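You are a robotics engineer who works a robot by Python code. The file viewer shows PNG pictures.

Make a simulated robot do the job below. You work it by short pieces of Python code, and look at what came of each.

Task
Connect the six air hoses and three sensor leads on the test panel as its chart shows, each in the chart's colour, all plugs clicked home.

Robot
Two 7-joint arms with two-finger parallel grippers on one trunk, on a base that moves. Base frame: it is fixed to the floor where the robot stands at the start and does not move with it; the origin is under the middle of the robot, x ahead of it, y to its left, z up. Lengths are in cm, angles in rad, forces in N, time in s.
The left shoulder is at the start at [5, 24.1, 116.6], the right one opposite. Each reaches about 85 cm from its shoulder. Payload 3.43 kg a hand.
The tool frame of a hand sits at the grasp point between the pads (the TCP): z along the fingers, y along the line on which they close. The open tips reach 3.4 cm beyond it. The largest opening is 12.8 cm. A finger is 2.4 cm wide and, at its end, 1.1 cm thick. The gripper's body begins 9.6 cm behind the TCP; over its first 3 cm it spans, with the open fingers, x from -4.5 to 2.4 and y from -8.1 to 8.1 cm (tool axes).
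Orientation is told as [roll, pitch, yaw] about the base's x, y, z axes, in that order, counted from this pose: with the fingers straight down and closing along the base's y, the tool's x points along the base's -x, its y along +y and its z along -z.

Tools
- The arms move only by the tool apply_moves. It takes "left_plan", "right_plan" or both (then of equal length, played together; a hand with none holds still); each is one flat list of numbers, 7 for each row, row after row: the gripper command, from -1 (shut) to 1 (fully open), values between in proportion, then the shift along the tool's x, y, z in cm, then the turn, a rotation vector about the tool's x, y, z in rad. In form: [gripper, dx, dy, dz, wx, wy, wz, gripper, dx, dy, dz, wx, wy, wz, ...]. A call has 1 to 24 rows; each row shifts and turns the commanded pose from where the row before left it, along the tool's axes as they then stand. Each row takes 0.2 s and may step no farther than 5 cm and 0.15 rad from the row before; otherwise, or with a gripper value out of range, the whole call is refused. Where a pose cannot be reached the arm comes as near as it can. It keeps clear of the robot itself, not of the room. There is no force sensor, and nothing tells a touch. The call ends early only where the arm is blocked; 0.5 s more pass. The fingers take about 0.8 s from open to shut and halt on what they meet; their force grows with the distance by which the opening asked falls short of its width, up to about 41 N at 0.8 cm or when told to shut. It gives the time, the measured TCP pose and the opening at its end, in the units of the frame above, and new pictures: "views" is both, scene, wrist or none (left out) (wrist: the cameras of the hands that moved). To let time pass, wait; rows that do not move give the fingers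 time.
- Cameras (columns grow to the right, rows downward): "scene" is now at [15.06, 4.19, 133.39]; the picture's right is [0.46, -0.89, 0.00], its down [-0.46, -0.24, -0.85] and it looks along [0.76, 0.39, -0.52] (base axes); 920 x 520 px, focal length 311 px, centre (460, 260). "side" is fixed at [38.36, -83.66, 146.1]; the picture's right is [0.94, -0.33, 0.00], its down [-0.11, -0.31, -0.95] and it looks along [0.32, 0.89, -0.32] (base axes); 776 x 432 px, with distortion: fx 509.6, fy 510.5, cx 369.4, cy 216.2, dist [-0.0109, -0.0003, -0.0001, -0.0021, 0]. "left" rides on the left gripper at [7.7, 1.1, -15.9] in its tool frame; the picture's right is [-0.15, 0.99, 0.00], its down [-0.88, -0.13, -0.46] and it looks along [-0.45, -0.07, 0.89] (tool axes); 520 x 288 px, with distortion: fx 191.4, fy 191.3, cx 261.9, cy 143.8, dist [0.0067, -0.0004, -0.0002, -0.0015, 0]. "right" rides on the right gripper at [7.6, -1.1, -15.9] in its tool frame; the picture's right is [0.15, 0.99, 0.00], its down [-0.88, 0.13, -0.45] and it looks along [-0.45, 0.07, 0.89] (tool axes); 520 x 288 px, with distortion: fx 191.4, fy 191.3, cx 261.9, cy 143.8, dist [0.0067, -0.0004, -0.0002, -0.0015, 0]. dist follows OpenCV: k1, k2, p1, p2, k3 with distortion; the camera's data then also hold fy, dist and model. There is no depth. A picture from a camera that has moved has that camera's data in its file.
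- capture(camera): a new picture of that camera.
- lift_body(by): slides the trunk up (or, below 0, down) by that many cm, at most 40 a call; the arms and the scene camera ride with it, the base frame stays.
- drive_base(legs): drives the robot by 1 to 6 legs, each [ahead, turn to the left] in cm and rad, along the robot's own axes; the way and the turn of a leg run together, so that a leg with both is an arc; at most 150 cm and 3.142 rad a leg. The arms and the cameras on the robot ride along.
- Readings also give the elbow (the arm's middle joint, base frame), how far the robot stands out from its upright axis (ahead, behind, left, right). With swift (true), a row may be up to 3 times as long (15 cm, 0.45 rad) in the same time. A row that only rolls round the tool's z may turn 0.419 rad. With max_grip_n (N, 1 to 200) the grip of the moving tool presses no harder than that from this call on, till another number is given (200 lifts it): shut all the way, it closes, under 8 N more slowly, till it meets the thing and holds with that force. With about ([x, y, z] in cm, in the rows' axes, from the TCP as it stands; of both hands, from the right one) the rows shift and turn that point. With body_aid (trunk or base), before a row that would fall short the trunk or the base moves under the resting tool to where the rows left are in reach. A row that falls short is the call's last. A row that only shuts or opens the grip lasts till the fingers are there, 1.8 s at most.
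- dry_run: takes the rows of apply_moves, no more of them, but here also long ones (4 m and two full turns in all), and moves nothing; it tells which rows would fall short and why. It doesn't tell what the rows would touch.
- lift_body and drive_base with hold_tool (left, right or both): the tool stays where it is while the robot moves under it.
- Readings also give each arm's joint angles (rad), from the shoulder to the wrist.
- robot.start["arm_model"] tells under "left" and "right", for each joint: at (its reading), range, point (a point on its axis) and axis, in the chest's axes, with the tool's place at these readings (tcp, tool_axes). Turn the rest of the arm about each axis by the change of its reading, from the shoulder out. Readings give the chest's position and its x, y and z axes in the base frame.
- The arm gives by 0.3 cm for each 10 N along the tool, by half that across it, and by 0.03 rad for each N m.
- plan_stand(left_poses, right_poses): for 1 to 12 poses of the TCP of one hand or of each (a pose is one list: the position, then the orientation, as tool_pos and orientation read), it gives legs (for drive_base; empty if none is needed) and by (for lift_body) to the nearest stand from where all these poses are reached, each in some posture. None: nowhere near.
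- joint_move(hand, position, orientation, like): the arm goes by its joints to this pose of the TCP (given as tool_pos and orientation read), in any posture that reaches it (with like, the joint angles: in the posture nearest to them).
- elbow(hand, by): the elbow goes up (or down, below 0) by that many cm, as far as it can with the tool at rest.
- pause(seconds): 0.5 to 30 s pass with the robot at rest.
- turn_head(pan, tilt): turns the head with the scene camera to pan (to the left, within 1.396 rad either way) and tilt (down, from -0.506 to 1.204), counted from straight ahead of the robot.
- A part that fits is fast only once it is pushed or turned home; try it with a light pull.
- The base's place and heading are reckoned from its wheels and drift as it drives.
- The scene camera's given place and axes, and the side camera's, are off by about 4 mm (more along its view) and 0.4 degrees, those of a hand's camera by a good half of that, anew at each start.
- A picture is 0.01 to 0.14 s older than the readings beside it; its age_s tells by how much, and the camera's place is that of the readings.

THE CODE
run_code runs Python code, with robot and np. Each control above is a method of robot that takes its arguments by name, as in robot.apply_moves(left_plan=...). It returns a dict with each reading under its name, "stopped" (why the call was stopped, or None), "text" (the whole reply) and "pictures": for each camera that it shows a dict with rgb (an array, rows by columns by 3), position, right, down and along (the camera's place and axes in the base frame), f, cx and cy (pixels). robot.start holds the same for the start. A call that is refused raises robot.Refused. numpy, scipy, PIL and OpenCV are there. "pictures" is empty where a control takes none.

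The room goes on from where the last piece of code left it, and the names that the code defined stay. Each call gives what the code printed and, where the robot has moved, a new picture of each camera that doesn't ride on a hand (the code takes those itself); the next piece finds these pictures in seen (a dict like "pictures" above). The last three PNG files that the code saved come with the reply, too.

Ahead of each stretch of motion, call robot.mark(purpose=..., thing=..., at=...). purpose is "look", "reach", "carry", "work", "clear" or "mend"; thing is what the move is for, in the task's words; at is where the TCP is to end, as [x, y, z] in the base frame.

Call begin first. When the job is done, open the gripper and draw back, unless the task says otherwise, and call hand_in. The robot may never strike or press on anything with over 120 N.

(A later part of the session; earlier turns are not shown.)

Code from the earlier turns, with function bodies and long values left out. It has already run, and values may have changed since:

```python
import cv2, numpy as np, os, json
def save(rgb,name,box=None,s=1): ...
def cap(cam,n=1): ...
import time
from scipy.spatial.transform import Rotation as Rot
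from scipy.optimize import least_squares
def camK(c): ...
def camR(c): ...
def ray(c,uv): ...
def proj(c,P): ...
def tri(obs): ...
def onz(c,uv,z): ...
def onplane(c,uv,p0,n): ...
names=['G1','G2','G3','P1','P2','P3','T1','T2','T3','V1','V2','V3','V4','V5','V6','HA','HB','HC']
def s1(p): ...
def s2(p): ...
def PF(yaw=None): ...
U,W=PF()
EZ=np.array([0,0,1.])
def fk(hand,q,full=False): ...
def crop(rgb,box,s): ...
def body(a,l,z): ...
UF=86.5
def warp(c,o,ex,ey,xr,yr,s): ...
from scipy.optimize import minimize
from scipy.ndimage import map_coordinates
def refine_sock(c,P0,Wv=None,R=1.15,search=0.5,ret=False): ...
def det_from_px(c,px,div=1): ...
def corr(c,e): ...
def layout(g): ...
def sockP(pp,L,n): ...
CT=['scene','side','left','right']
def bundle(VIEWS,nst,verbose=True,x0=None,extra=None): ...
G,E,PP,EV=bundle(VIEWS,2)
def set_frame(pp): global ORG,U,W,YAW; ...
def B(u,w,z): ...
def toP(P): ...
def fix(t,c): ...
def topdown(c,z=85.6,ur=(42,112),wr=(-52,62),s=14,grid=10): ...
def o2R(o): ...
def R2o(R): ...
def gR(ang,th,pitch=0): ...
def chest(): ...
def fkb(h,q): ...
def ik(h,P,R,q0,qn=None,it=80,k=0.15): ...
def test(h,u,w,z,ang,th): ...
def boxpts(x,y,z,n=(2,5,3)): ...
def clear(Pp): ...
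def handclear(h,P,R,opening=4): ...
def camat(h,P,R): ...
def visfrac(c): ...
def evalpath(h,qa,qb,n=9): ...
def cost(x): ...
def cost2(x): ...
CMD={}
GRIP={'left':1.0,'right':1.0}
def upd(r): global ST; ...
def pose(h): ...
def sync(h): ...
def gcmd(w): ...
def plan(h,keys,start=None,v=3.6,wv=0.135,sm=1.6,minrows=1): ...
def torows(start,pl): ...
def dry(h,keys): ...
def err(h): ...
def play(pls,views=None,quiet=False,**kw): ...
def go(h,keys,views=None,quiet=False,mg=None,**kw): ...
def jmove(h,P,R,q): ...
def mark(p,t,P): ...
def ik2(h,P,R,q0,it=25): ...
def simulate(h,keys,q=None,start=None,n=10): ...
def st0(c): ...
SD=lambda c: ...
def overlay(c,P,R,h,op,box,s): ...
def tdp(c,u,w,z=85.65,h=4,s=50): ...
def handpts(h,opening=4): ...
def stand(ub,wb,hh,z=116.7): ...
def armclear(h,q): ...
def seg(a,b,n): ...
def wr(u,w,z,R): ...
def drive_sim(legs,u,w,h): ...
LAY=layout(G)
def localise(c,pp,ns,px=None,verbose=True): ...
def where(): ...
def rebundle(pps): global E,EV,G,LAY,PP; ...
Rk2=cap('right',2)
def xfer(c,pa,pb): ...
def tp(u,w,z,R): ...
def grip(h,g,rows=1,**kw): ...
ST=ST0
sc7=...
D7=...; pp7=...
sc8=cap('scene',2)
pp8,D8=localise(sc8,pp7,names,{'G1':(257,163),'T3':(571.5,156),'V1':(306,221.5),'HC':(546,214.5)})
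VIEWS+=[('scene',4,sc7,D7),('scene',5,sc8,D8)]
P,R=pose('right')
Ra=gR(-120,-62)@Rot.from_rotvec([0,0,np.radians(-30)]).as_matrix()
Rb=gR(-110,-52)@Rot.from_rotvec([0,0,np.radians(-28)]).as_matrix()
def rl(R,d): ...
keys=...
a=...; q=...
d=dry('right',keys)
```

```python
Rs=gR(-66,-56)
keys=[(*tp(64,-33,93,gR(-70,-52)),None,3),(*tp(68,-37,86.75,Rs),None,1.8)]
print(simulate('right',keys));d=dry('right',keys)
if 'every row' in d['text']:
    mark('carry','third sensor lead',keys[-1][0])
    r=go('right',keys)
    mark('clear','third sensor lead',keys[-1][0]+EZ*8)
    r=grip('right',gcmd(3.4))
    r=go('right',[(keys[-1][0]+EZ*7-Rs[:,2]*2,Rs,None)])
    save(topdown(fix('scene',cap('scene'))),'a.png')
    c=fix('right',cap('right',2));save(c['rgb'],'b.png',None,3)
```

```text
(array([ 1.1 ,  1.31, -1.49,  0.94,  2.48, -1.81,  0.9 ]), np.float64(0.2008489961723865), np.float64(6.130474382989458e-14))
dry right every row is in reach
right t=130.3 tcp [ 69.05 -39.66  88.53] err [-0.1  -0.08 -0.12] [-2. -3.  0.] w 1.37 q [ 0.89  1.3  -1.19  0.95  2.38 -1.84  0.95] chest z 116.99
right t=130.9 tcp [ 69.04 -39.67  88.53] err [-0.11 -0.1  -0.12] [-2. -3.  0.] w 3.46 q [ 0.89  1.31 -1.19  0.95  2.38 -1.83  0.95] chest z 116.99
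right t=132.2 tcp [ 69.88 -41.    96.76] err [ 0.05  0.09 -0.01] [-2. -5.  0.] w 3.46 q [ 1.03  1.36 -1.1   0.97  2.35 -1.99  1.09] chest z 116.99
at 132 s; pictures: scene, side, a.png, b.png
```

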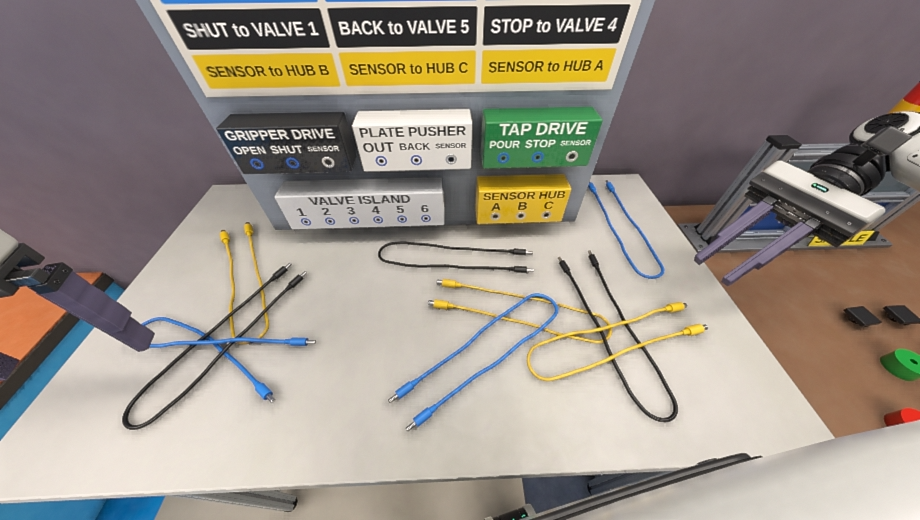

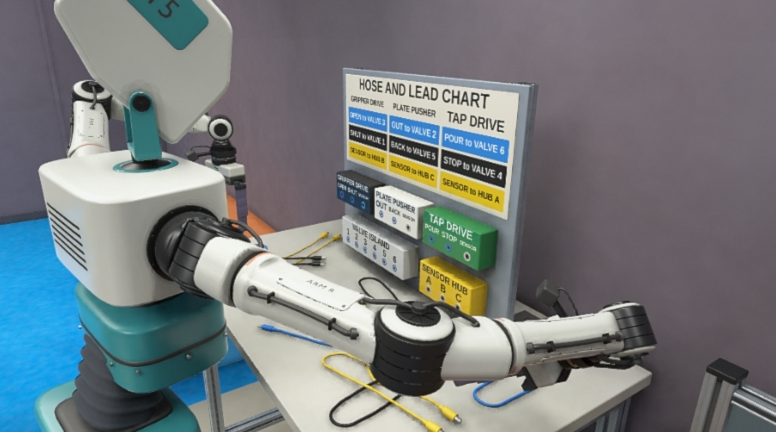

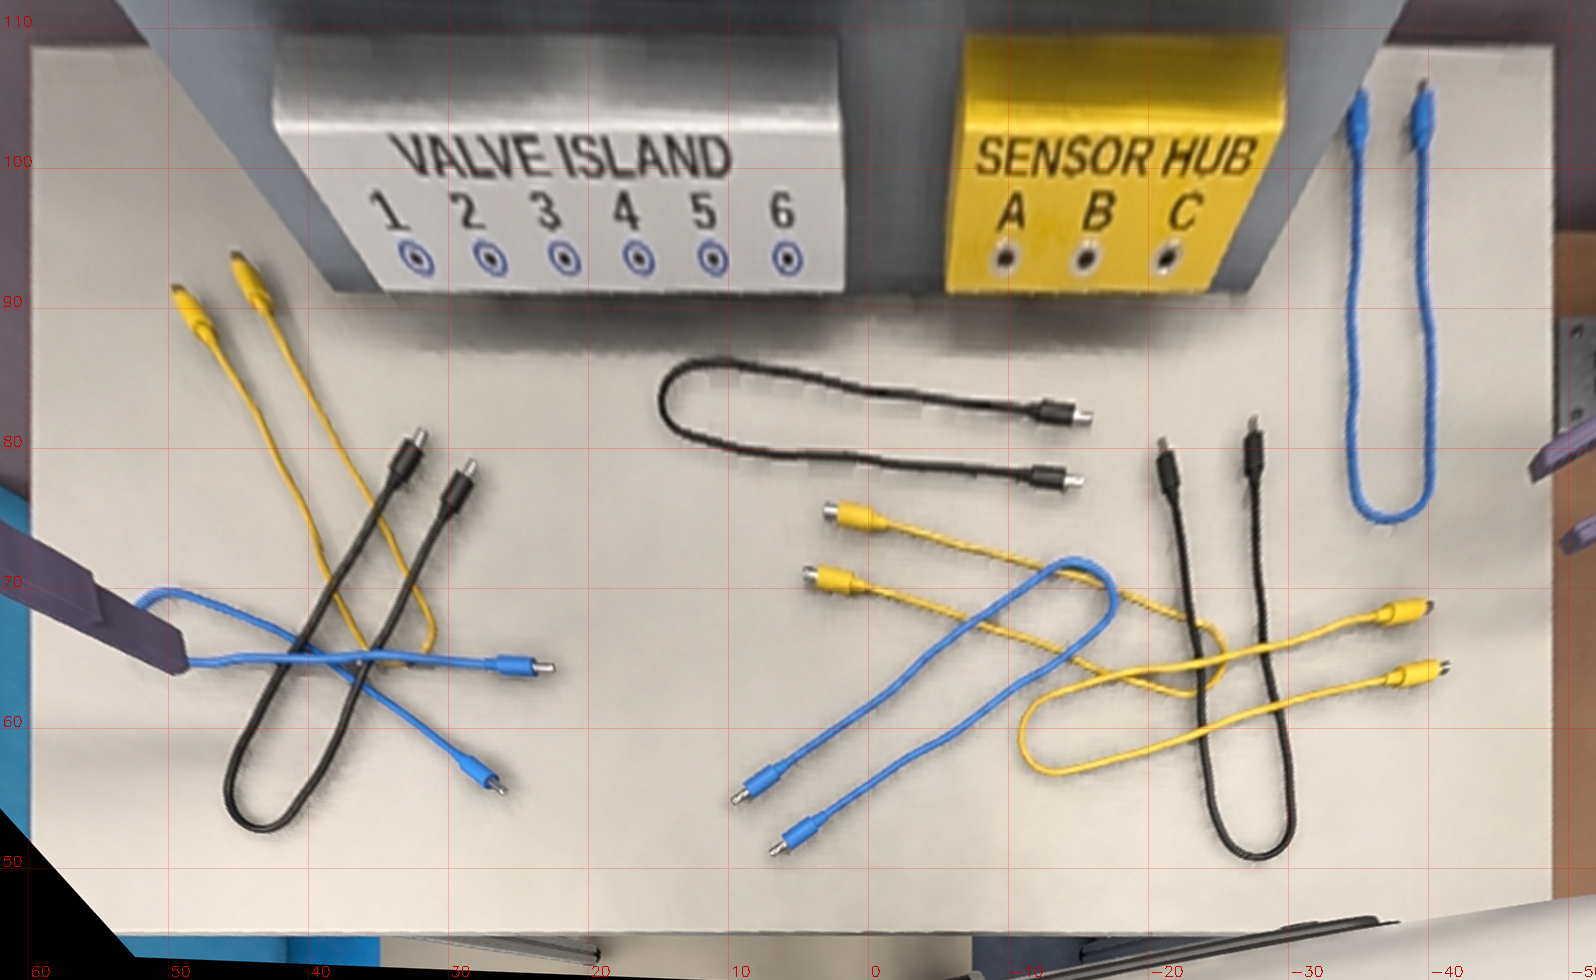

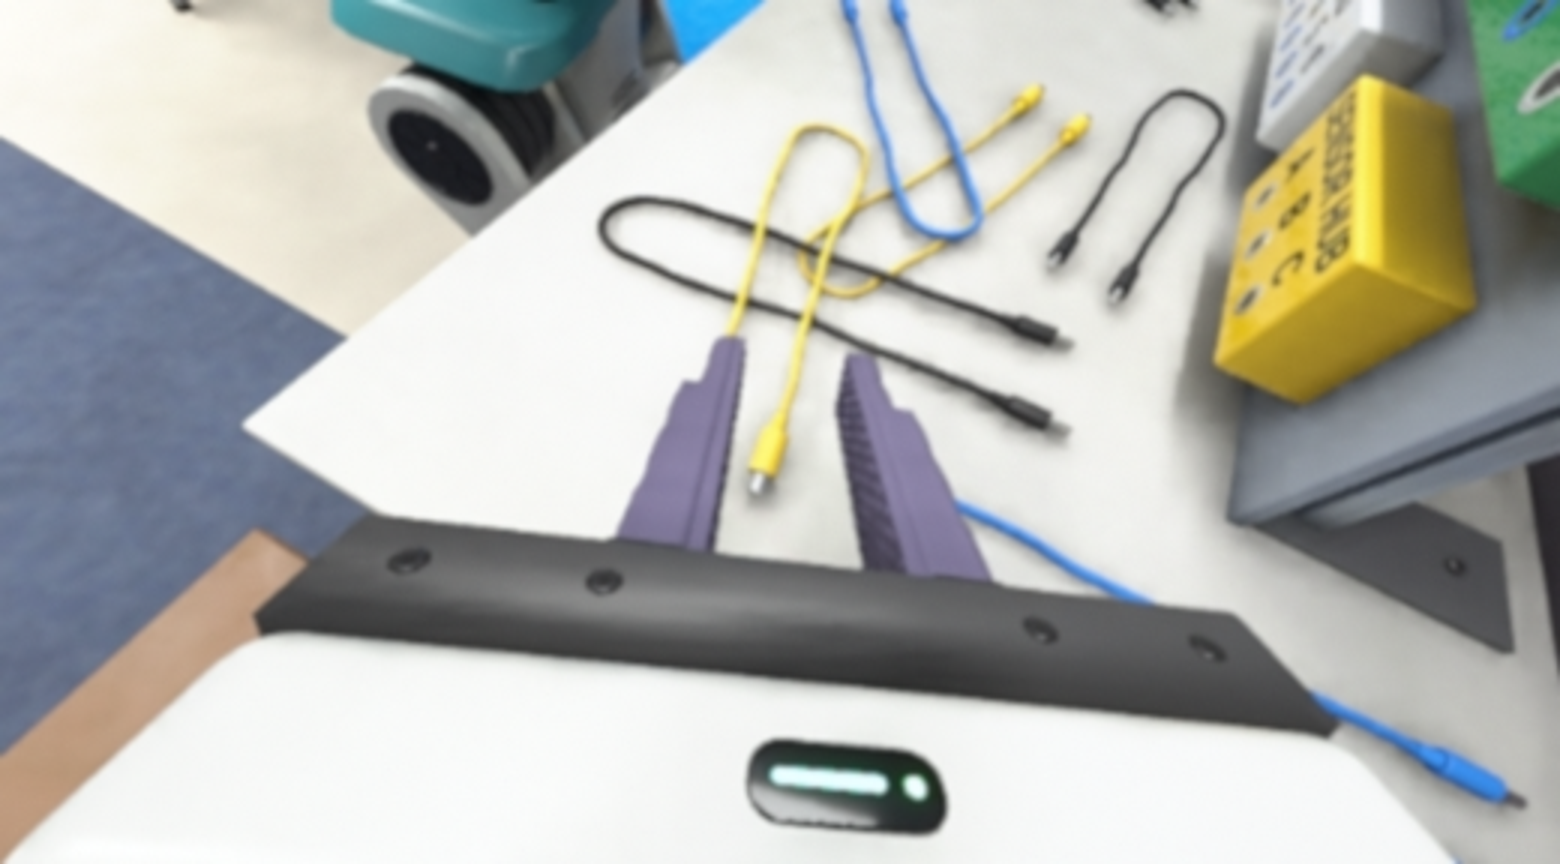

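```python
DIM={'b':dict(r=.6,L=2.4,pr=.3,pl=1.4,r2=.45,r3=.33,cr=.3),'k':dict(r=.6,L=2.4,pr=.3,pl=1.4,r2=.45,r3=.33,cr=.3),'y':dict(r=.75,L=2.4,pr=.42,pl=1.2,r2=.5,r3=.33,cr=.25)}
ZT=85.05
CA=np.linspace(0,2*np.pi,20,endpoint=False)
def circ(C,d,r):
    a=np.cross(d,[0.01,0.02,1]);a/=np.linalg.norm(a);b=np.cross(d,a)
    return C+r*(np.cos(CA)[:,None]*a+np.sin(CA)[:,None]*b)
def plugparts(F,d,col):
    m=DIM[col]
    return {'body':np.vstack([circ(F,d,m['r']),circ(F-d*m['L'],d,m['r'])]),'relief':np.vstack([circ(F-d*m['L'],d,m['r2']),circ(F-d*(m['L']+1.1),d,m['r3'])]),
            'cable':np.vstack([circ(F-d*(m['L']+1.1),d,m['cr']),circ(F-d*(m['L']+2.6),d,m['cr'])]),'pin':np.vstack([circ(F,d,m['pr']),circ(F+d*m['pl'],d,m['pr'])])}
def pproj(c,P):
    X=(P-c['position'])@c['_R'];x=X[:,:2]/X[:,2:]
    if 'dist' in c:
        k1,k2,p1,p2,k3=c['dist'];r2=(x**2).sum(1,keepdims=True);a,b=x[:,:1],x[:,1:]
        x=x*(1+k1*r2+k2*r2**2)+np.hstack([2*p1*a*b+p2*(r2+2*a*a),p1*(r2+2*b*b)+2*p2*a*b])
    return x*[c['f'],c.get('fy',c['f'])]+[c['cx'],c['cy']]
def fillhull(im,uv,box,ss,val):
    p=((uv-box[:2])*ss-.5)*16;cv2.fillConvexPoly(im,cv2.convexHull(p.round().astype(np.int32)),val,cv2.LINE_8,4)
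def render(c,F,d,col,box,ss=8,blur=.7):
    im=np.zeros(((box[3]-box[1])*ss,(box[2]-box[0])*ss),np.float32);pp=plugparts(F,d,col);front=(c['position']-F)@d>0
    for k in ('body','relief','cable'): fillhull(im,pproj(c,pp[k]),box,ss,1.)
    if front: fillhull(im,pproj(c,pp['pin']),box,ss,.3 if col=='k' else 0.)
    im=cv2.GaussianBlur(im,(0,0),blur*ss)
    return cv2.resize(im,(box[2]-box[0],box[3]-box[1]),interpolation=cv2.INTER_AREA)
def colmap(rgb,col):
    f=rgb.astype(np.float32);r,g,b=f[...,0],f[...,1],f[...,2]
    if col=='b': return (b-r)/(b+r+60)
    if col=='y': return ((r+g)/2-b)/((r+g)/2+b+60)
    return -f.mean(-1)/255
def dirv(ang,pitch=0):
    a=np.radians(ang);p=np.radians(pitch);return (np.cos(a)*U+np.sin(a)*W)*np.cos(p)+np.sin(p)*EZ
def fingerhulls(h,P=None,R=None,op=None):
    if P is None: P,R=pose(h)
    op=ST[h+'_width'] if op is None else op;out=[]
    for s in (-1,1):
        out.append(P+boxpts((-1.25,1.25),(s*(op/2-.05),s*(op/2+1.15)),(-1,3.45),(2,2,2))@R.T)
        out.append(P+boxpts((-1.25,1.25),(s*(op/2-.05),s*(op/2+1.9)),(-10,0.4),(2,2,2))@R.T)
    return out
def prep(c,F,d,col,occ=(),grow=.55):
    c=dict(c);c['_R']=camR(c);pp=plugparts(F,d,col);uv=pproj(c,np.vstack(list(pp.values())));pxcm=c['f']/((F-c['position'])@c['along'])
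    g=int(np.ceil(grow*pxcm))+1;H,Wd=c['rgb'].shape[:2]
    box=np.array([max(0,uv[:,0].min()-g-3),max(0,uv[:,1].min()-g-3),min(Wd,uv[:,0].max()+g+4),min(H,uv[:,1].max()+g+4)]).astype(int)
    m=np.zeros((box[3]-box[1],box[2]-box[0]),np.uint8)
    fillhull(m,pproj(c,np.vstack([pp['body'],pp['relief']])),box,1,1)
    m=cv2.dilate(m,cv2.getStructuringElement(cv2.MORPH_ELLIPSE,(2*g+1,2*g+1)))
    if col=='k':
        mp=np.zeros_like(m);fillhull(mp,pproj(c,np.vstack([circ(F+d*.35,d,.36),circ(F+d*1.6,d,.4)])),box,1,1);m[mp>0]=0
    for o in occ:
        mo=np.zeros_like(m);fillhull(mo,pproj(c,o),box,1,1);m[cv2.dilate(mo,np.ones((3,3),np.uint8))>0]=0
    return c,box,m>0,colmap(c['rgb'][box[1]:box[3],box[0]:box[2]],col)
def fitgen(cams,col,fun,x0,steps,occ=None,rounds=2):
    x=np.array(x0,float)
    for rd in range(rounds):
        F,d=fun(x);pr=[prep(c,F,d,col,(occ[i] if occ else ()),grow=.8 if rd==0 else .45) for i,c in enumerate(cams)]
        def cost(x):
            F,d=fun(x);s=0
            for c,box,m,v in pr:
                a=render(c,F,d,col,box,blur=.55 if c['f']==311.1 else .9)[m];s+=1-np.corrcoef(a,v[m])[0,1]
            return s/len(pr)
        o=minimize(cost,x,method='Nelder-Mead',options=dict(xatol=.01,fatol=1e-4,maxfev=250,initial_simplex=np.vstack([x,x+np.diag(steps)/(1+2*rd)])));x=o.x
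    return x,1-o.fun
def fitplug(cams,col,u,w,ang,z=None,occ=None,freez=False):
    z=ZT+DIM[col]['r'] if z is None else z
    def fun(x):
        d=dirv(x[2]*20);return B(x[0],x[1],x[3] if freez else z)+d*1.2,d
    x,sc=fitgen(cams,col,fun,[u,w,ang/20]+([z] if freez else []),[.4,.4,.4]+([.3] if freez else []),occ)
    F,d=fun(x);return dict(col=col,u=x[0],w=x[1],ang=x[2]*20,z=F[2],F=F,d=d,score=sc)
def ps(p): return '%s u=%.2f w=%.2f z=%.2f ang=%.1f score=%.3f'%(p['col'],p['u'],p['w'],p['z'],p['ang'],p['score'])
def showplug(c,F,d,col,size=400,span=4.0,extra=(),center=None):
    c=dict(c);c['_R']=camR(c);C=F-d*.8 if center is None else center;uv=pproj(c,C[None])[0];h=span*c['f']/((C-c['position'])@c['along']);s=size/2/h
    M=np.array([[s,0,-(uv[0]-h)*s+(s-1)/2],[0,s,-(uv[1]-h)*s+(s-1)/2]]);im=cv2.warpAffine(c['rgb'],M,(size,size),flags=cv2.INTER_CUBIC)
    def hull(P,colr):
        p=((pproj(c,P)-(uv-h))*s-.5)*16;cv2.polylines(im,[cv2.convexHull(p.round().astype(np.int32))],True,colr,1,cv2.LINE_AA,4)
    pp=plugparts(F,d,col)
    for k in ('body','relief','pin'): hull(pp[k],(255,0,0))
    for e in extra: hull(e,(0,255,0))
    return im
scn=fix('scene',cap('scene',2))
guess={'kP1':('k',78,-12.7,-95),'kP2':('k',82.5,-13.5,-96),'kF1':('k',78.4,-21.3,10),'kF2':('k',79.6,-27.6,2),'y31':('y',68.3,-38.5,-78),'y32':('y',63.9,-39.3,-78),'bM1':('b',56.2,7.5,125),'bM2':('b',52.3,4.8,126),'yM1':('y',75.2,1,80),'yM2':('y',70.6,2.4,80),'bL1':('b',64.4,25,-94),'kL1':('k',76.8,29.4,-28)}
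t=time.time();PL={k:fitplug([scn],*g) for k,g in guess.items()};print(time.time()-t)
for k,p in PL.items(): print(k,ps(p))
ims=[showplug(scn,p['F'],p['d'],p['col']) for p in PL.values()]
save(np.vstack([np.hstack(ims[i:i+4]) for i in (0,4,8)]),'a.png')
```

```text
6.980298280715942
kP1 k u=77.77 w=-12.77 z=85.65 ang=-96.6 score=0.938
kP2 k u=82.32 w=-13.35 z=85.65 ang=-96.2 score=0.935
kF1 k u=78.15 w=-21.35 z=85.65 ang=12.0 score=0.956
kF2 k u=79.43 w=-27.46 z=85.65 ang=1.7 score=0.962
y31 y u=68.13 w=-37.89 z=85.80 ang=-80.5 score=0.969
y32 y u=63.75 w=-38.83 z=85.80 ang=-78.6 score=0.969
bM1 b u=56.16 w=7.59 z=85.65 ang=125.5 score=0.992
bM2 b u=52.47 w=4.84 z=85.65 ang=125.7 score=0.992
yM1 y u=74.91 w=0.84 z=85.80 ang=76.4 score=0.977
yM2 y u=70.38 w=2.29 z=85.80 ang=76.7 score=0.978
bL1 b u=64.40 w=25.03 z=85.65 ang=-93.2 score=0.991
kL1 k u=76.73 w=29.25 z=85.65 ang=-29.5 score=0.925
at 132 s; pictures: a.png
```

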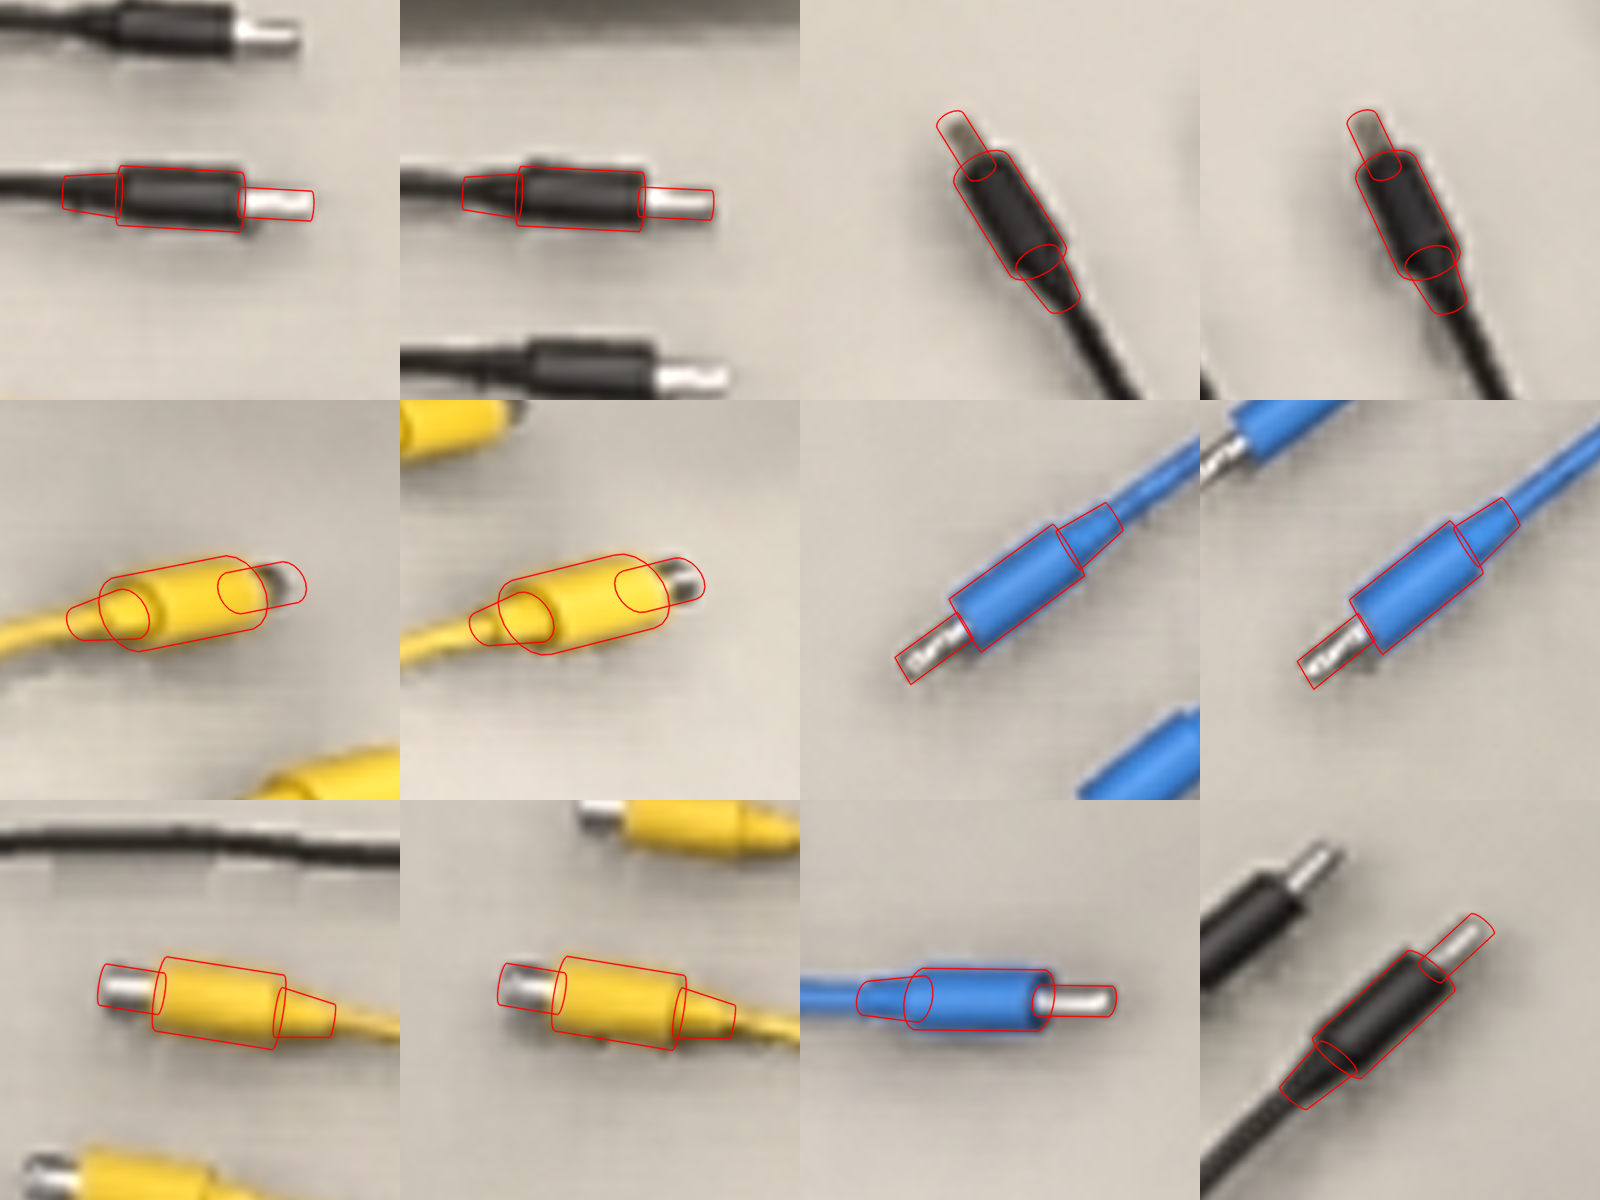

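```python
E[3]=[-0.25,0,0,0,-0.007,0]
TH=20;BACK=1.45
def grasp_pose(p,th=TH,back=BACK,gap=.12,dang=0):
    R=gR(p['ang']+dang,th);T=p['F']-p['d']*back;T=np.array([T[0],T[1],ZT+gap+1.2*np.sin(np.radians(th))])
    return T-3.4*R[:,2],R
def chk(h,keys,op=3,**kw):
    pl=plan(h,keys,**kw);q,mm,em=simulate(h,keys,n=8)
    print('rows',len(pl),'clear %.1f'%min(handclear(h,p,R,op) for p,R,g in pl),'q',q,'margin %.2f err %.2f'%(mm,em))
    d=robot.dry_run(**{h+'_plan':torows(CMD[h],[(k[0],k[1],GRIP[h]) for k in keys])})
    ok='every row' in d['text']
    if not ok: print(d['text'])
    return ok
p=PL['kP1'];Pg,Rg=grasp_pose(p)
Ppre=Pg-4.5*Rg[:,2]
keys=[(*tp(73,-22,98,gR(-82,-10)),gcmd(2.9)),(Ppre,Rg,None)]
if chk('right',keys):
    mark('reach','black air hose',Pg)
    go('right',keys)
    hc=cap('right',2);save(hc['rgb'],'a.png',None,3)
    c=fix('right',hc);p2=fitplug([c],'k',p['u'],p['w'],p['ang'],occ=[fingerhulls('right')]);print(ps(p));print(ps(p2))
    save(np.hstack([showplug(c,q['F'],q['d'],'k',600,extra=fingerhulls('right')) for q in (p,p2)]),'b.png')
```

```text
rows 13 clear 1.2 q [ 1.8   0.4  -1.98  1.42  1.73 -1.63  2.85] margin 0.14 err 0.00
right t=135.1 tcp [78.12 -9.76 93.12] err [0.01 0.07 0.12] [-2. -4.  0.] w 2.89 q [ 1.58  0.45 -1.64  1.42  1.49 -1.84  2.85] chest z 116.95
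k u=77.77 w=-12.77 z=85.65 ang=-96.6 score=0.938
k u=77.78 w=-12.33 z=85.65 ang=-97.8 score=0.961
at 135 s; pictures: scene, side, a.png, b.png
```

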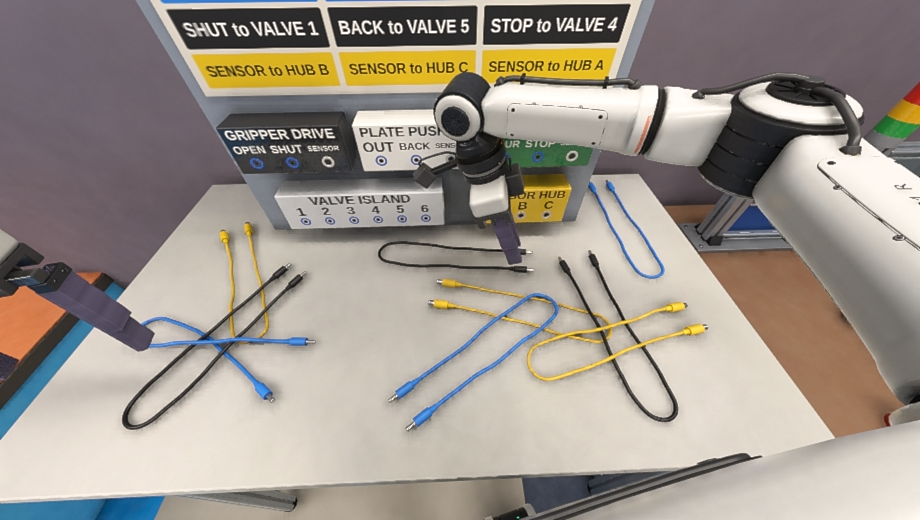

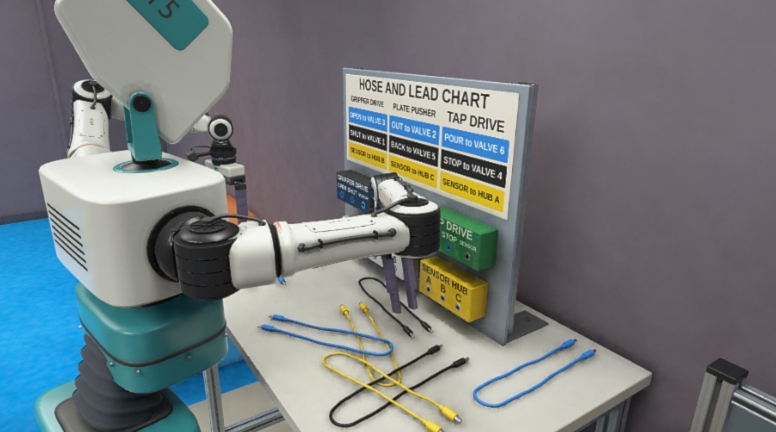

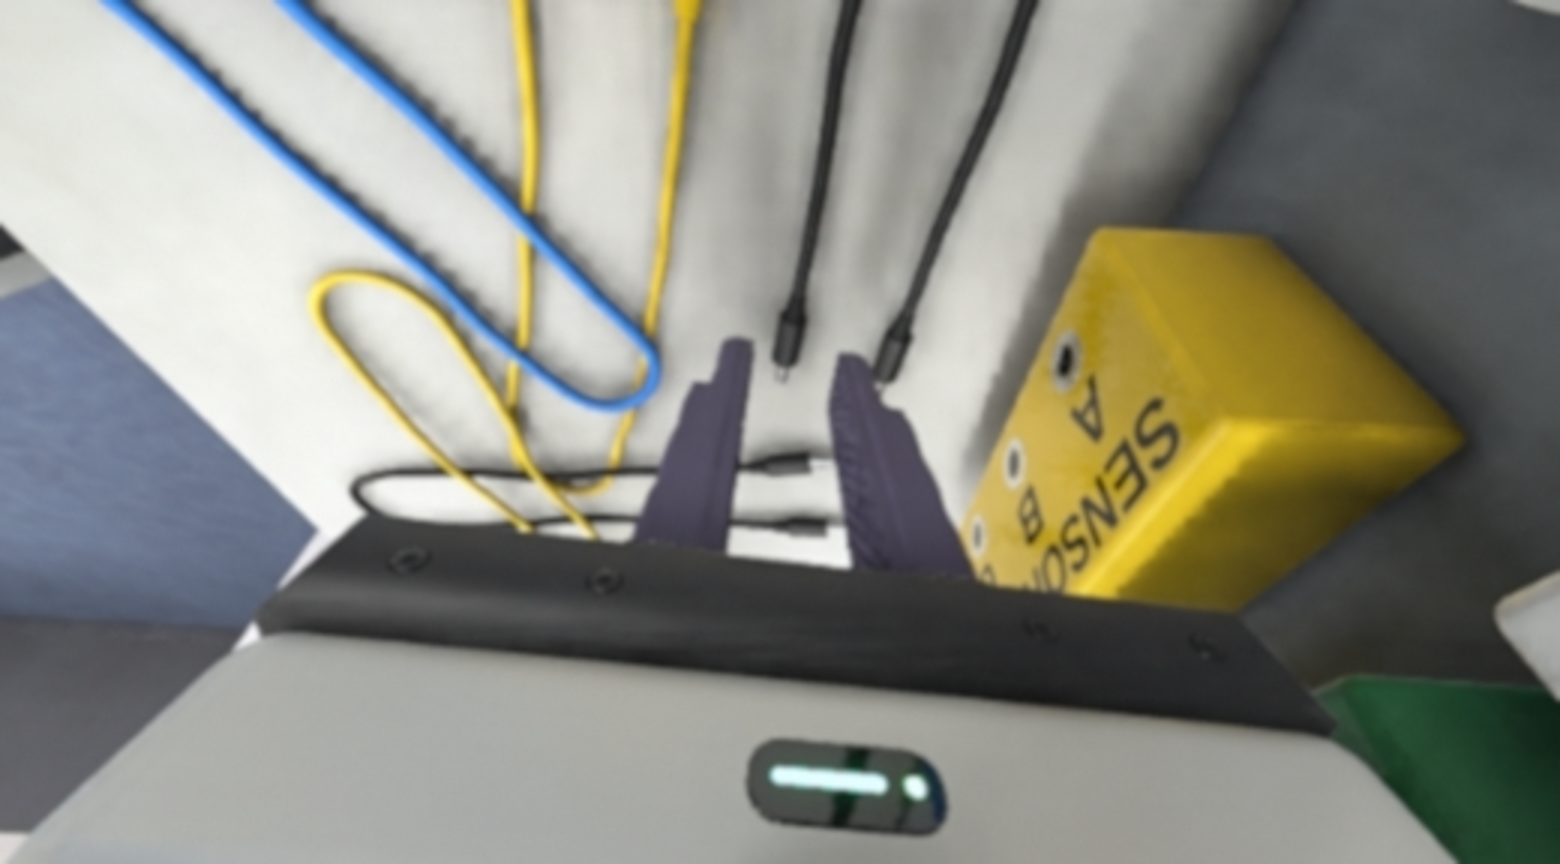

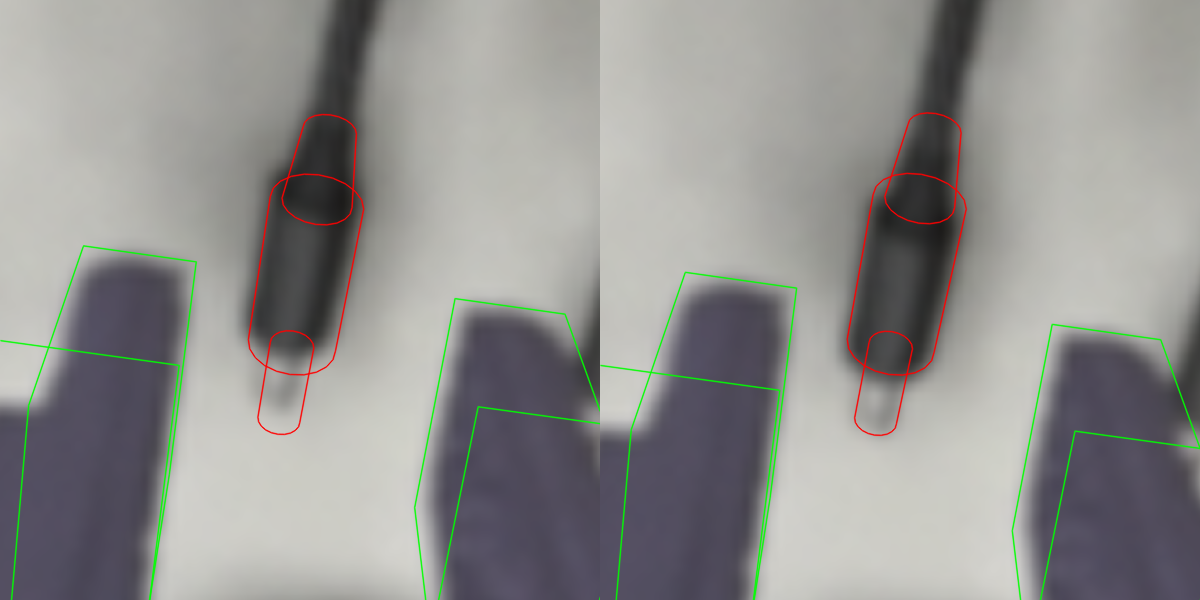

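```python
p_,T_,_,_=fkb('right',ST['right_joint angles']);print('fk diff',p_-pose('right')[0])
def finger_edges(h,c,verbose=False):
    "sub-pixel points on the fingers' outline, each with the tool-frame line it lies on"
    P,R=pose(h);op=ST[h+'_width'];cf=fix(h,c);g=c['rgb'].astype(np.float32).mean(-1);out=[]
    def edge(A,nrm,line):
        a=proj(cf,P+R@A);b=proj(cf,P+R@(A+nrm*.1));n=(b-a)/np.linalg.norm(b-a);t=np.linspace(-4.5,4.5,46)
        v=map_coordinates(g,[a[1]+t*n[1]-.5,a[0]+t*n[0]-.5],order=3);dv=np.abs(np.gradient(v));i=dv.argmax();w=np.maximum(dv-dv[i]*.5,0)
        if np.ptp(v)>35: out.append((a+n*(w@t/w.sum()),A,line,(w@t/w.sum())))
    for s in (-1,1):
        edge(np.array([1.2,s*(op/2+.5),3.4]),np.array([0,0,1.]),np.array([0,1.,0]))
        near=(s*(1.1 if h=='left' else -1.1))>op/2
        for z in (2.5,0,-2,-4,-5.5):
            x=1.2 if near else -1.2
            if x<0 and z<-2.5: z=z/2.5
            edge(np.array([x,s*op/2,z-(1 if x<0 else 0)]),np.array([0,-s*1.,0]),np.array([0,0,1.]))
    if verbose:
        for o in out: print(o[1],'%.2f'%o[3])
    return out
fe=finger_edges('right',hc,True)
def det(t,c,ns,search=.5):
    cf=fix(t,c);D={}
    for n in ns:
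        uv,f,d=refine_sock(cf,sockP(PP[-1],LAY,n),search=search);D[n]=uv;print(n,'cost %.2f'%f,'off',d)
    return D
Dh=det('right',hc,['HA','HB','HC'],.75)
c=fix('right',hc);save(warp(c,B(UF,0,0),-W,-EZ,(4,23),(-98,-88),50),'a.png')
```

```text
fk diff [ 0.03 -0.01 -0.1 ]
[ 1.2  -1.95  3.4 ] 0.06
[-1.2  -1.45  1.5 ] -0.30
[-1.2  -1.45 -1.  ] 1.56
[-1.2  -1.45 -3.  ] 0.44
[-1.2  -1.45 -2.6 ] 0.26
[-1.2  -1.45 -3.2 ] 0.53
[1.2  1.95 3.4 ] 0.21
[-1.2   1.45  1.5 ] -1.12
[-1.2   1.45 -1.  ] -1.68
[-1.2   1.45 -3.  ] -1.96
[-1.2   1.45 -2.6 ] -1.80
[-1.2   1.45 -3.2 ] -2.03
HA cost 0.05 off [-0.04  0.28]
HB cost 0.03 off [0.05 0.42]
HC cost 0.07 off [0.19 0.51]
at 135 s; pictures: a.png
```

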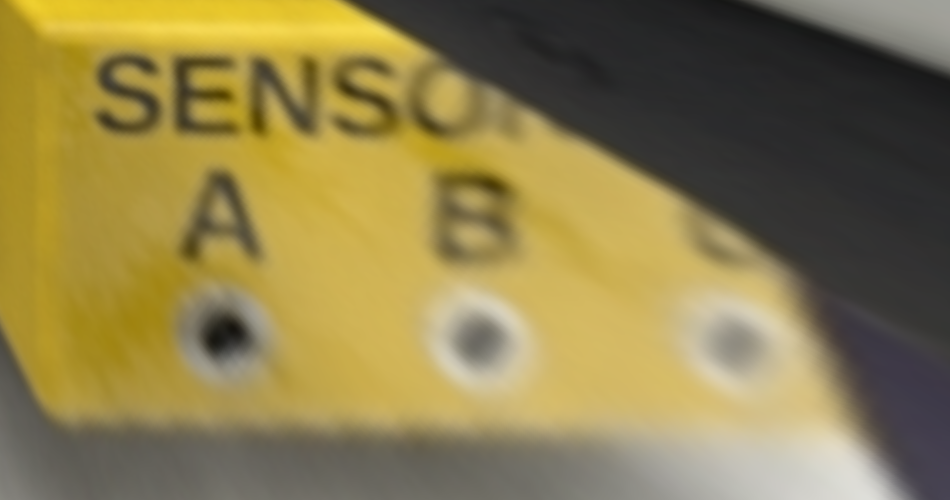

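```python
CUR=5
OBSV=[dict(t=t,st=st,c=c,D=D,T={}) for t,st,c,D in VIEWS]
TIE={k:np.array([p['u'],p['w']]) for k,p in PL.items()};TCOL={k:p['col'] for k,p in PL.items()}
def addties(v,ks,occ=None,src=None):
    c=xfer(fix(v['t'],v['c']),PP[v['st']],PP[CUR])
    for k in ks:
        p=(src or PL)[k];q=fitplug([c],p['col'],p['u'],p['w'],p['ang'],occ=[occ] if occ else None)
        if q['score']>.9:
            v['T'][k]=proj(c,q['F']-1.2*q['d']);TIE.setdefault(k,np.array([q['u'],q['w']]));TCOL[k]=q['col']
        print(k,'%.2f %.2f %.2f'%(q['u']-p['u'],q['w']-p['w'],q['score']),end=' | ')
    print()
for i in (0,3,5,7): addties(OBSV[i],['bM1','bM2','yM1','yM2','bL1','kP1','kP2','kF1','kF2'])
addties(OBSV[1],['bM1','bM2','yM1','yM2'])
v=dict(t='right',st=5,c=hc,D=Dh,T={});addties(v,['kP1','kF1','kF2'],fingerhulls('right'));OBSV.append(v)
v=dict(t='right',st=3,c=Rk2,D={},T={});addties(v,['kF1','kF2']);OBSV.append(v)
# tool-frame constraints: (hand, nominal camera in tool frame, pixel, point, line direction, sigma)
def cam_in_tool(h,c):
    P,R=pose(h);ct=dict(c);ct['position']=R.T@(c['position']-P);ct['right'],ct['down'],ct['along']=(R.T@camR(c)).T;return ct
TOOLC=[('right',cam_in_tool('right',hc),o[0],o[1],o[2],(.8 if o[2][1] else 2.0)) for o in fe]
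Z0=91.6
def solve(verbose=True):
    global Z0,ZT,E,PP,LAY,XS
    ks=list(TIE);nst=len(PP);nv=len(OBSV)
    x0=np.r_[Z0,ZT,E.ravel(),PP.ravel(),np.ravel([TIE[k] for k in ks]),np.ravel([v.get('ev',np.zeros(6)) for v in OBSV])]
    a=26+3*nst;b=a+2*len(ks)
    sig=np.array([[.3,.3,.5,.005,.005,.005]]*2+[[.2,.2,.3,.004,.004,.004]]*2)
    for v in OBSV: v['c']['_R']=camR(v['c'])
    def cc(c,e):
        R=c['_R'];c=dict(c);c['position']=c['position']+R@e[:3];c['_R']=R@Rot.from_rotvec(e[3:]).as_matrix();return c
    for t in TOOLC: t[1]['_R']=camR(t[1])
    def res(x,split=False):
        L=layout([5.7,20,4.6,11,5,-19,x[0],x[0]+12.5]);E_=x[2:26].reshape(4,6);P_=x[26:a].reshape(-1,3);T_=dict(zip(ks,x[a:b].reshape(-1,2)));V_=x[b:].reshape(-1,6);o=[];pr=[]
        for v,ev in zip(OBSV,V_):
            pp=P_[v['st']];u,w=PF(pp[2]);o0=np.r_[pp[:2],0];hand=v['t'] in ('left','right')
            X=[o0+w*L[n][0]+EZ*L[n][1] for n in v['D']]+[o0+u*(T_[k][0]-UF)+w*(T_[k][1]-5.5)+EZ*(x[1]+DIM[TCOL[k]]['r']) for k in v['T']]
            s=np.r_[[.15]*len(v['D']),[.6 if hand else .3]*len(v['T'])][:,None]
            o.append(((pproj(cc(v['c'],E_[CT.index(v['t'])]+ev),np.array(X))-np.array([*v['D'].values(),*v['T'].values()]))/s).ravel())
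            pr.append(ev/([.08,.08,.08,.002,.002,.002] if hand else [.06,.06,.06,.0007,.0007,.0007]))
        tc=[]
        for h,ct,px,A,ln,s in TOOLC:
            uv=pproj(cc(ct,E_[CT.index(h)]),np.array([A,A+ln]));t=uv[1]-uv[0];t/=np.linalg.norm(t);tc.append(((px-uv[0])@[t[1],-t[0]])/s)
        if split: return o,tc
        return np.concatenate(o+pr+[tc,(E_/sig).ravel()])
    from scipy.sparse import lil_matrix
    o=least_squares(res,x0,loss='soft_l1',x_scale='jac',max_nfev=25)
    x=o.x;Z0,ZT=x[:2];E=x[2:26].reshape(4,6);PP=x[26:a].reshape(-1,3);LAY=layout([5.7,20,4.6,11,5,-19,Z0,Z0+12.5])
    for k,t in zip(ks,x[a:b].reshape(-1,2)): TIE[k]=t
    for v,ev in zip(OBSV,x[b:].reshape(-1,6)): v['ev']=ev
    set_frame(PP[CUR])
    if verbose:
        sd=np.sqrt(np.diag(np.linalg.inv(o.jac.T@o.jac)))
        print('Z0 %.2f(%.2f) ZT %.2f(%.2f)'%(Z0,sd[0],ZT,sd[1]),'panel',PP[CUR].round(4).tolist(),sd[26+3*CUR:29+3*CUR].round(4).tolist());print(E*[1,1,1,1000,1000,1000])
        r,tc=res(x,True);print('rms/sigma',[round(float(np.sqrt(np.mean(q**2))),1) for q in r],np.round(tc,1))
        for v in OBSV[-3:]: print(v['t'],v['ev']*[1,1,1,1000,1000,1000])
t=time.time();solve();print(time.time()-t)
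```

```text
bM1 0.03 -0.03 0.99 | bM2 0.03 -0.00 0.99 | yM1 -0.03 0.09 0.97 | yM2 -0.03 -0.06 0.97 | bL1 0.03 -0.00 0.99 | kP1 -0.02 0.01 0.94 | kP2 -0.01 0.01 0.94 | kF1 -0.09 0.03 0.95 | kF2 -0.19 -0.12 0.96 | 
bM1 -0.00 -0.01 0.99 | bM2 0.01 -0.02 0.99 | yM1 -0.03 -0.02 0.98 | yM2 0.03 0.02 0.98 | bL1 0.00 -0.02 0.99 | kP1 -0.01 -0.00 0.94 | kP2 -0.01 -0.07 0.93 | kF1 -0.11 -0.02 0.95 | kF2 -0.06 -0.15 0.95 | 
bM1 -0.01 0.02 0.99 | bM2 -0.01 0.04 0.99 | yM1 -0.00 0.04 0.97 | yM2 0.00 0.03 0.98 | bL1 0.00 0.05 0.99 | kP1 -0.04 -0.01 0.92 | kP2 -0.04 -0.07 0.92 | kF1 -0.16 -0.02 0.96 | kF2 -0.21 -0.19 0.96 | 
bM1 0.01 -0.01 0.99 | bM2 0.01 0.01 0.99 | yM1 0.01 -0.01 0.98 | yM2 0.00 -0.00 0.98 | bL1 0.02 0.02 0.99 | kP1 0.01 0.00 0.93 | kP2 0.01 -0.03 0.94 | kF1 -0.01 0.00 0.95 | kF2 0.01 -0.01 0.96 | 
bM1 0.14 -0.09 0.99 | bM2 0.13 -0.06 0.99 | yM1 0.11 -0.01 0.97 | yM2 0.12 -0.01 0.97 | 
kP1 0.01 0.44 0.96 | kF1 -0.31 0.64 0.92 | kF2 -0.28 0.85 0.96 | 
kF1 -0.05 0.26 0.90 | kF2 0.02 0.10 0.90 | 
Traceback (most recent call last):
  File "code62", line 56, in <module>
    t=time.time();solve();print(time.time()-t)
                  ~~~~~^^
  File "code62", line 52, in solve
    sd=np.sqrt(np.diag(np.linalg.inv(o.jac.T@o.jac)))
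                       ~~~~~~~~~~~~~^^^^^^^^^^^^^^^
numpy.linalg.LinAlgError: Singular matrix
at 135 s; pictures: none, as the robot has not moved
```

```python
used=set(k for v in OBSV for k in v['T']);TIE={k:t for k,t in TIE.items() if k in used}
t=time.time();solve();print(time.time()-t)
c=fix('right',hc);scn=fix('scene',sc8)
print(ps(fitplug([c],'k',77.8,-12.5,-97,occ=[fingerhulls('right')])));print(ps(fitplug([scn],'k',77.8,-12.5,-97)))
```

```text
Z0 91.44(0.14) ZT 84.89(0.14) panel [82.9719, 25.5611, 0.2399] [0.1022, 0.1044, 0.0019]
[[ 0.11 -0.06  0.18  3.92 -2.1   2.61]
 [ 0.05  0.42  0.5  -3.29 -2.29 -2.71]
 [ 0.    0.   -0.   -0.   -0.    0.  ]
 [-0.45 -0.04 -0.16 -4.24 -0.25 -4.85]]
rms/sigma [0.5, 0.7, 0.5, 0.4, 0.5, 0.5, 0.4, 0.6, 0.6, 0.1] [-0.4  0.5 -0.3  0.4  0.4  0.3 -0.  -0.2 -0.4 -0.5 -0.4 -0.5]
scene [-0.01  0.   -0.01 -0.02  0.11  0.04]
right [ 0.02  0.01  0.01 -1.24  0.84 -0.99]
right [-0.02 -0.01 -0.02  0.08 -0.64  0.03]
1.7558841705322266
k u=77.76 w=-12.63 z=85.49 ang=-97.4 score=0.961
k u=77.78 w=-12.74 z=85.49 ang=-96.7 score=0.937
at 135 s; pictures: none, as the robot has not moved
```

```python
p=fitplug([c],'k',77.8,-12.5,-97,occ=[fingerhulls('right')])
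Pg,Rg=grasp_pose(p)
go('right',[(Pg,Rg,None,1.6)])
r=grip('right',-1)
hg=cap('right',2);c=fix('right',hg);Pgm,Rgm=pose('right')
p3=fitplug([c],'k',p['u'],p['w'],p['ang'],occ=[fingerhulls('right')]);print(ps(p));print(ps(p3))
print('F in tool',Rgm.T@(p3['F']-Pgm),Rgm.T@p3['d'])
save(np.hstack([showplug(c,q['F'],q['d'],'k',600,extra=fingerhulls('right')) for q in (p,p3)]),'b.png')
```

```text
right t=136.4 tcp [ 78.   -11.29  88.63] err [ 0.05 -0.06  0.01] [-1. -6.  1.] w 2.89 q [ 1.5   0.47 -1.67  1.43  1.44 -1.77  2.87] chest z 116.96
right t=137.4 tcp [ 77.98 -11.3   88.64] err [ 0.04 -0.07  0.02] [-1. -6.  1.] w 1.14 q [ 1.51  0.47 -1.67  1.43  1.44 -1.77  2.87] chest z 116.96
k u=77.76 w=-12.63 z=85.49 ang=-97.4 score=0.961
k u=77.90 w=-12.06 z=85.49 ang=-98.8 score=0.817
F in tool [-0.75 -0.01  3.64] [-0.94 -0.02  0.35]
at 137 s; pictures: scene, side, b.png
```

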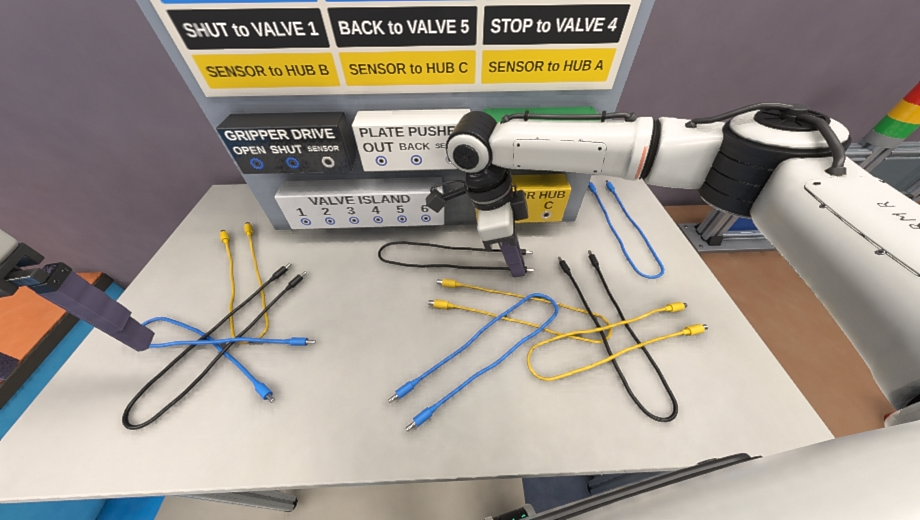

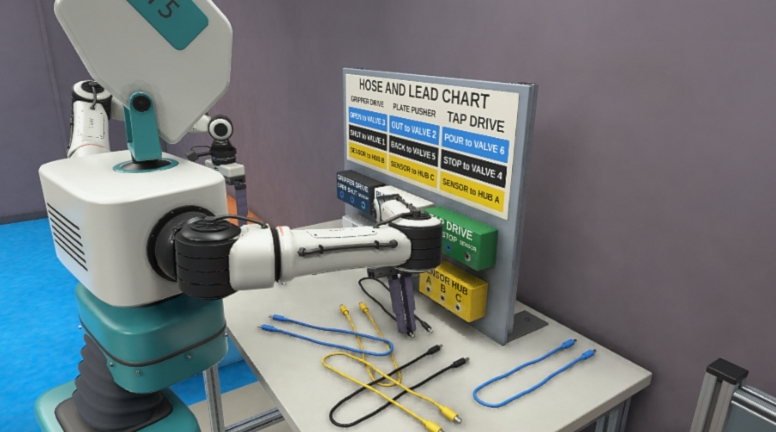

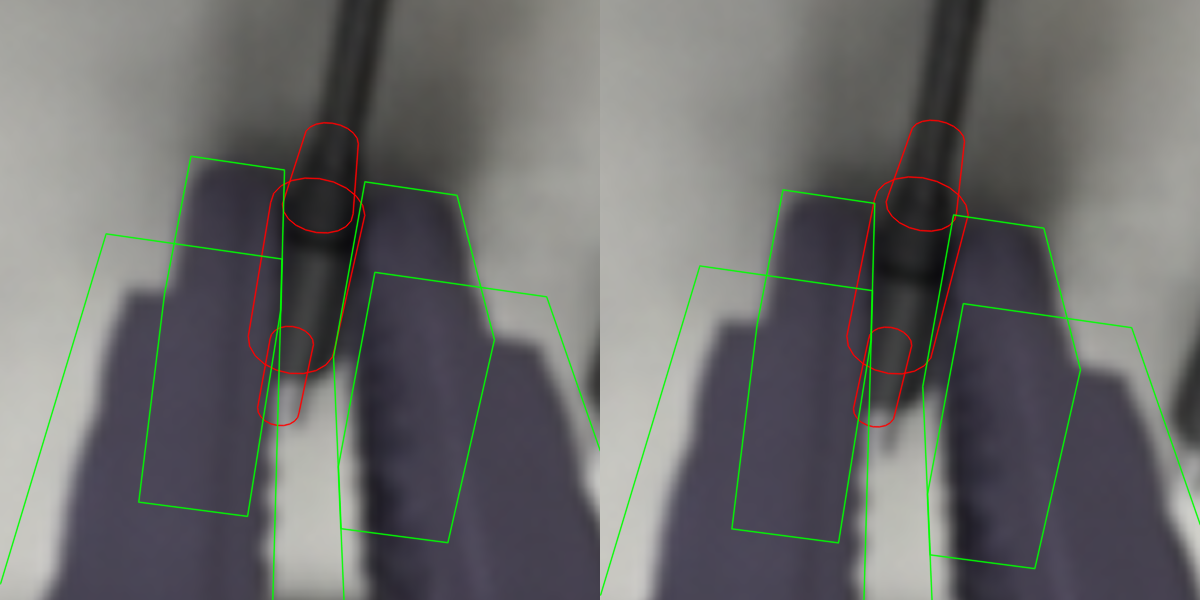

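```python
HOLD={}
def sethold(h,p,fwd=0.):
    P,R=pose(h);F=R.T@(p['F']+p['d']*fwd-P);F[1]=0;d=R.T@p['d'];d[1]=0;d/=np.linalg.norm(d)
    HOLD[h]=dict(F=F,d=d,col=p['col'],th=np.degrees(np.arctan2(d[2],-d[0])));print('hold',F,'th %.1f'%HOLD[h]['th'])
def plugpose(h,Fw,ang=0,pitch=0):
    H=HOLD[h];R=gR(ang,H['th']+pitch);return Fw-R@H['F'],R
def sock(n): return sockP(PP[CUR],LAY,n)
def inhand(h):
    P,R=pose(h);H=HOLD[h];return P+R@H['F'],R@H['d']
sethold('right',p,.06)
keys=[(*plugpose('right',B(76.5,-12,92),-95),None,2.2),(*plugpose('right',B(66,0,99),-60),None),(*plugpose('right',B(66,9,97),-15),None),(*plugpose('right',B(73,9.6,94),0),None)]
if chk('right',keys,1.2):
    mark('carry','black air hose',plugpose('right',sock('V5'))[0])
    go('right',keys)
    hc=cap('right',2);save(hc['rgb'],'a.png',None,3)
    save(topdown(fix('scene',cap('scene'))),'b.png')
```

```text
hold [-1.35  0.    3.86] th 20.3
rows 18 clear 1.4 q [ 2.04  0.09 -1.99  1.72  1.63 -1.23  1.8 ] margin 0.12 err 0.00
right t=141.5 tcp [70.29  9.53 97.03] err [-0.1  -0.07 -0.12] [-2. -4. -0.] w 1.14 q [ 1.83  0.15 -1.78  1.73  1.45 -1.44  1.8 ] chest z 116.95
at 141 s; pictures: scene, side, a.png, b.png
```

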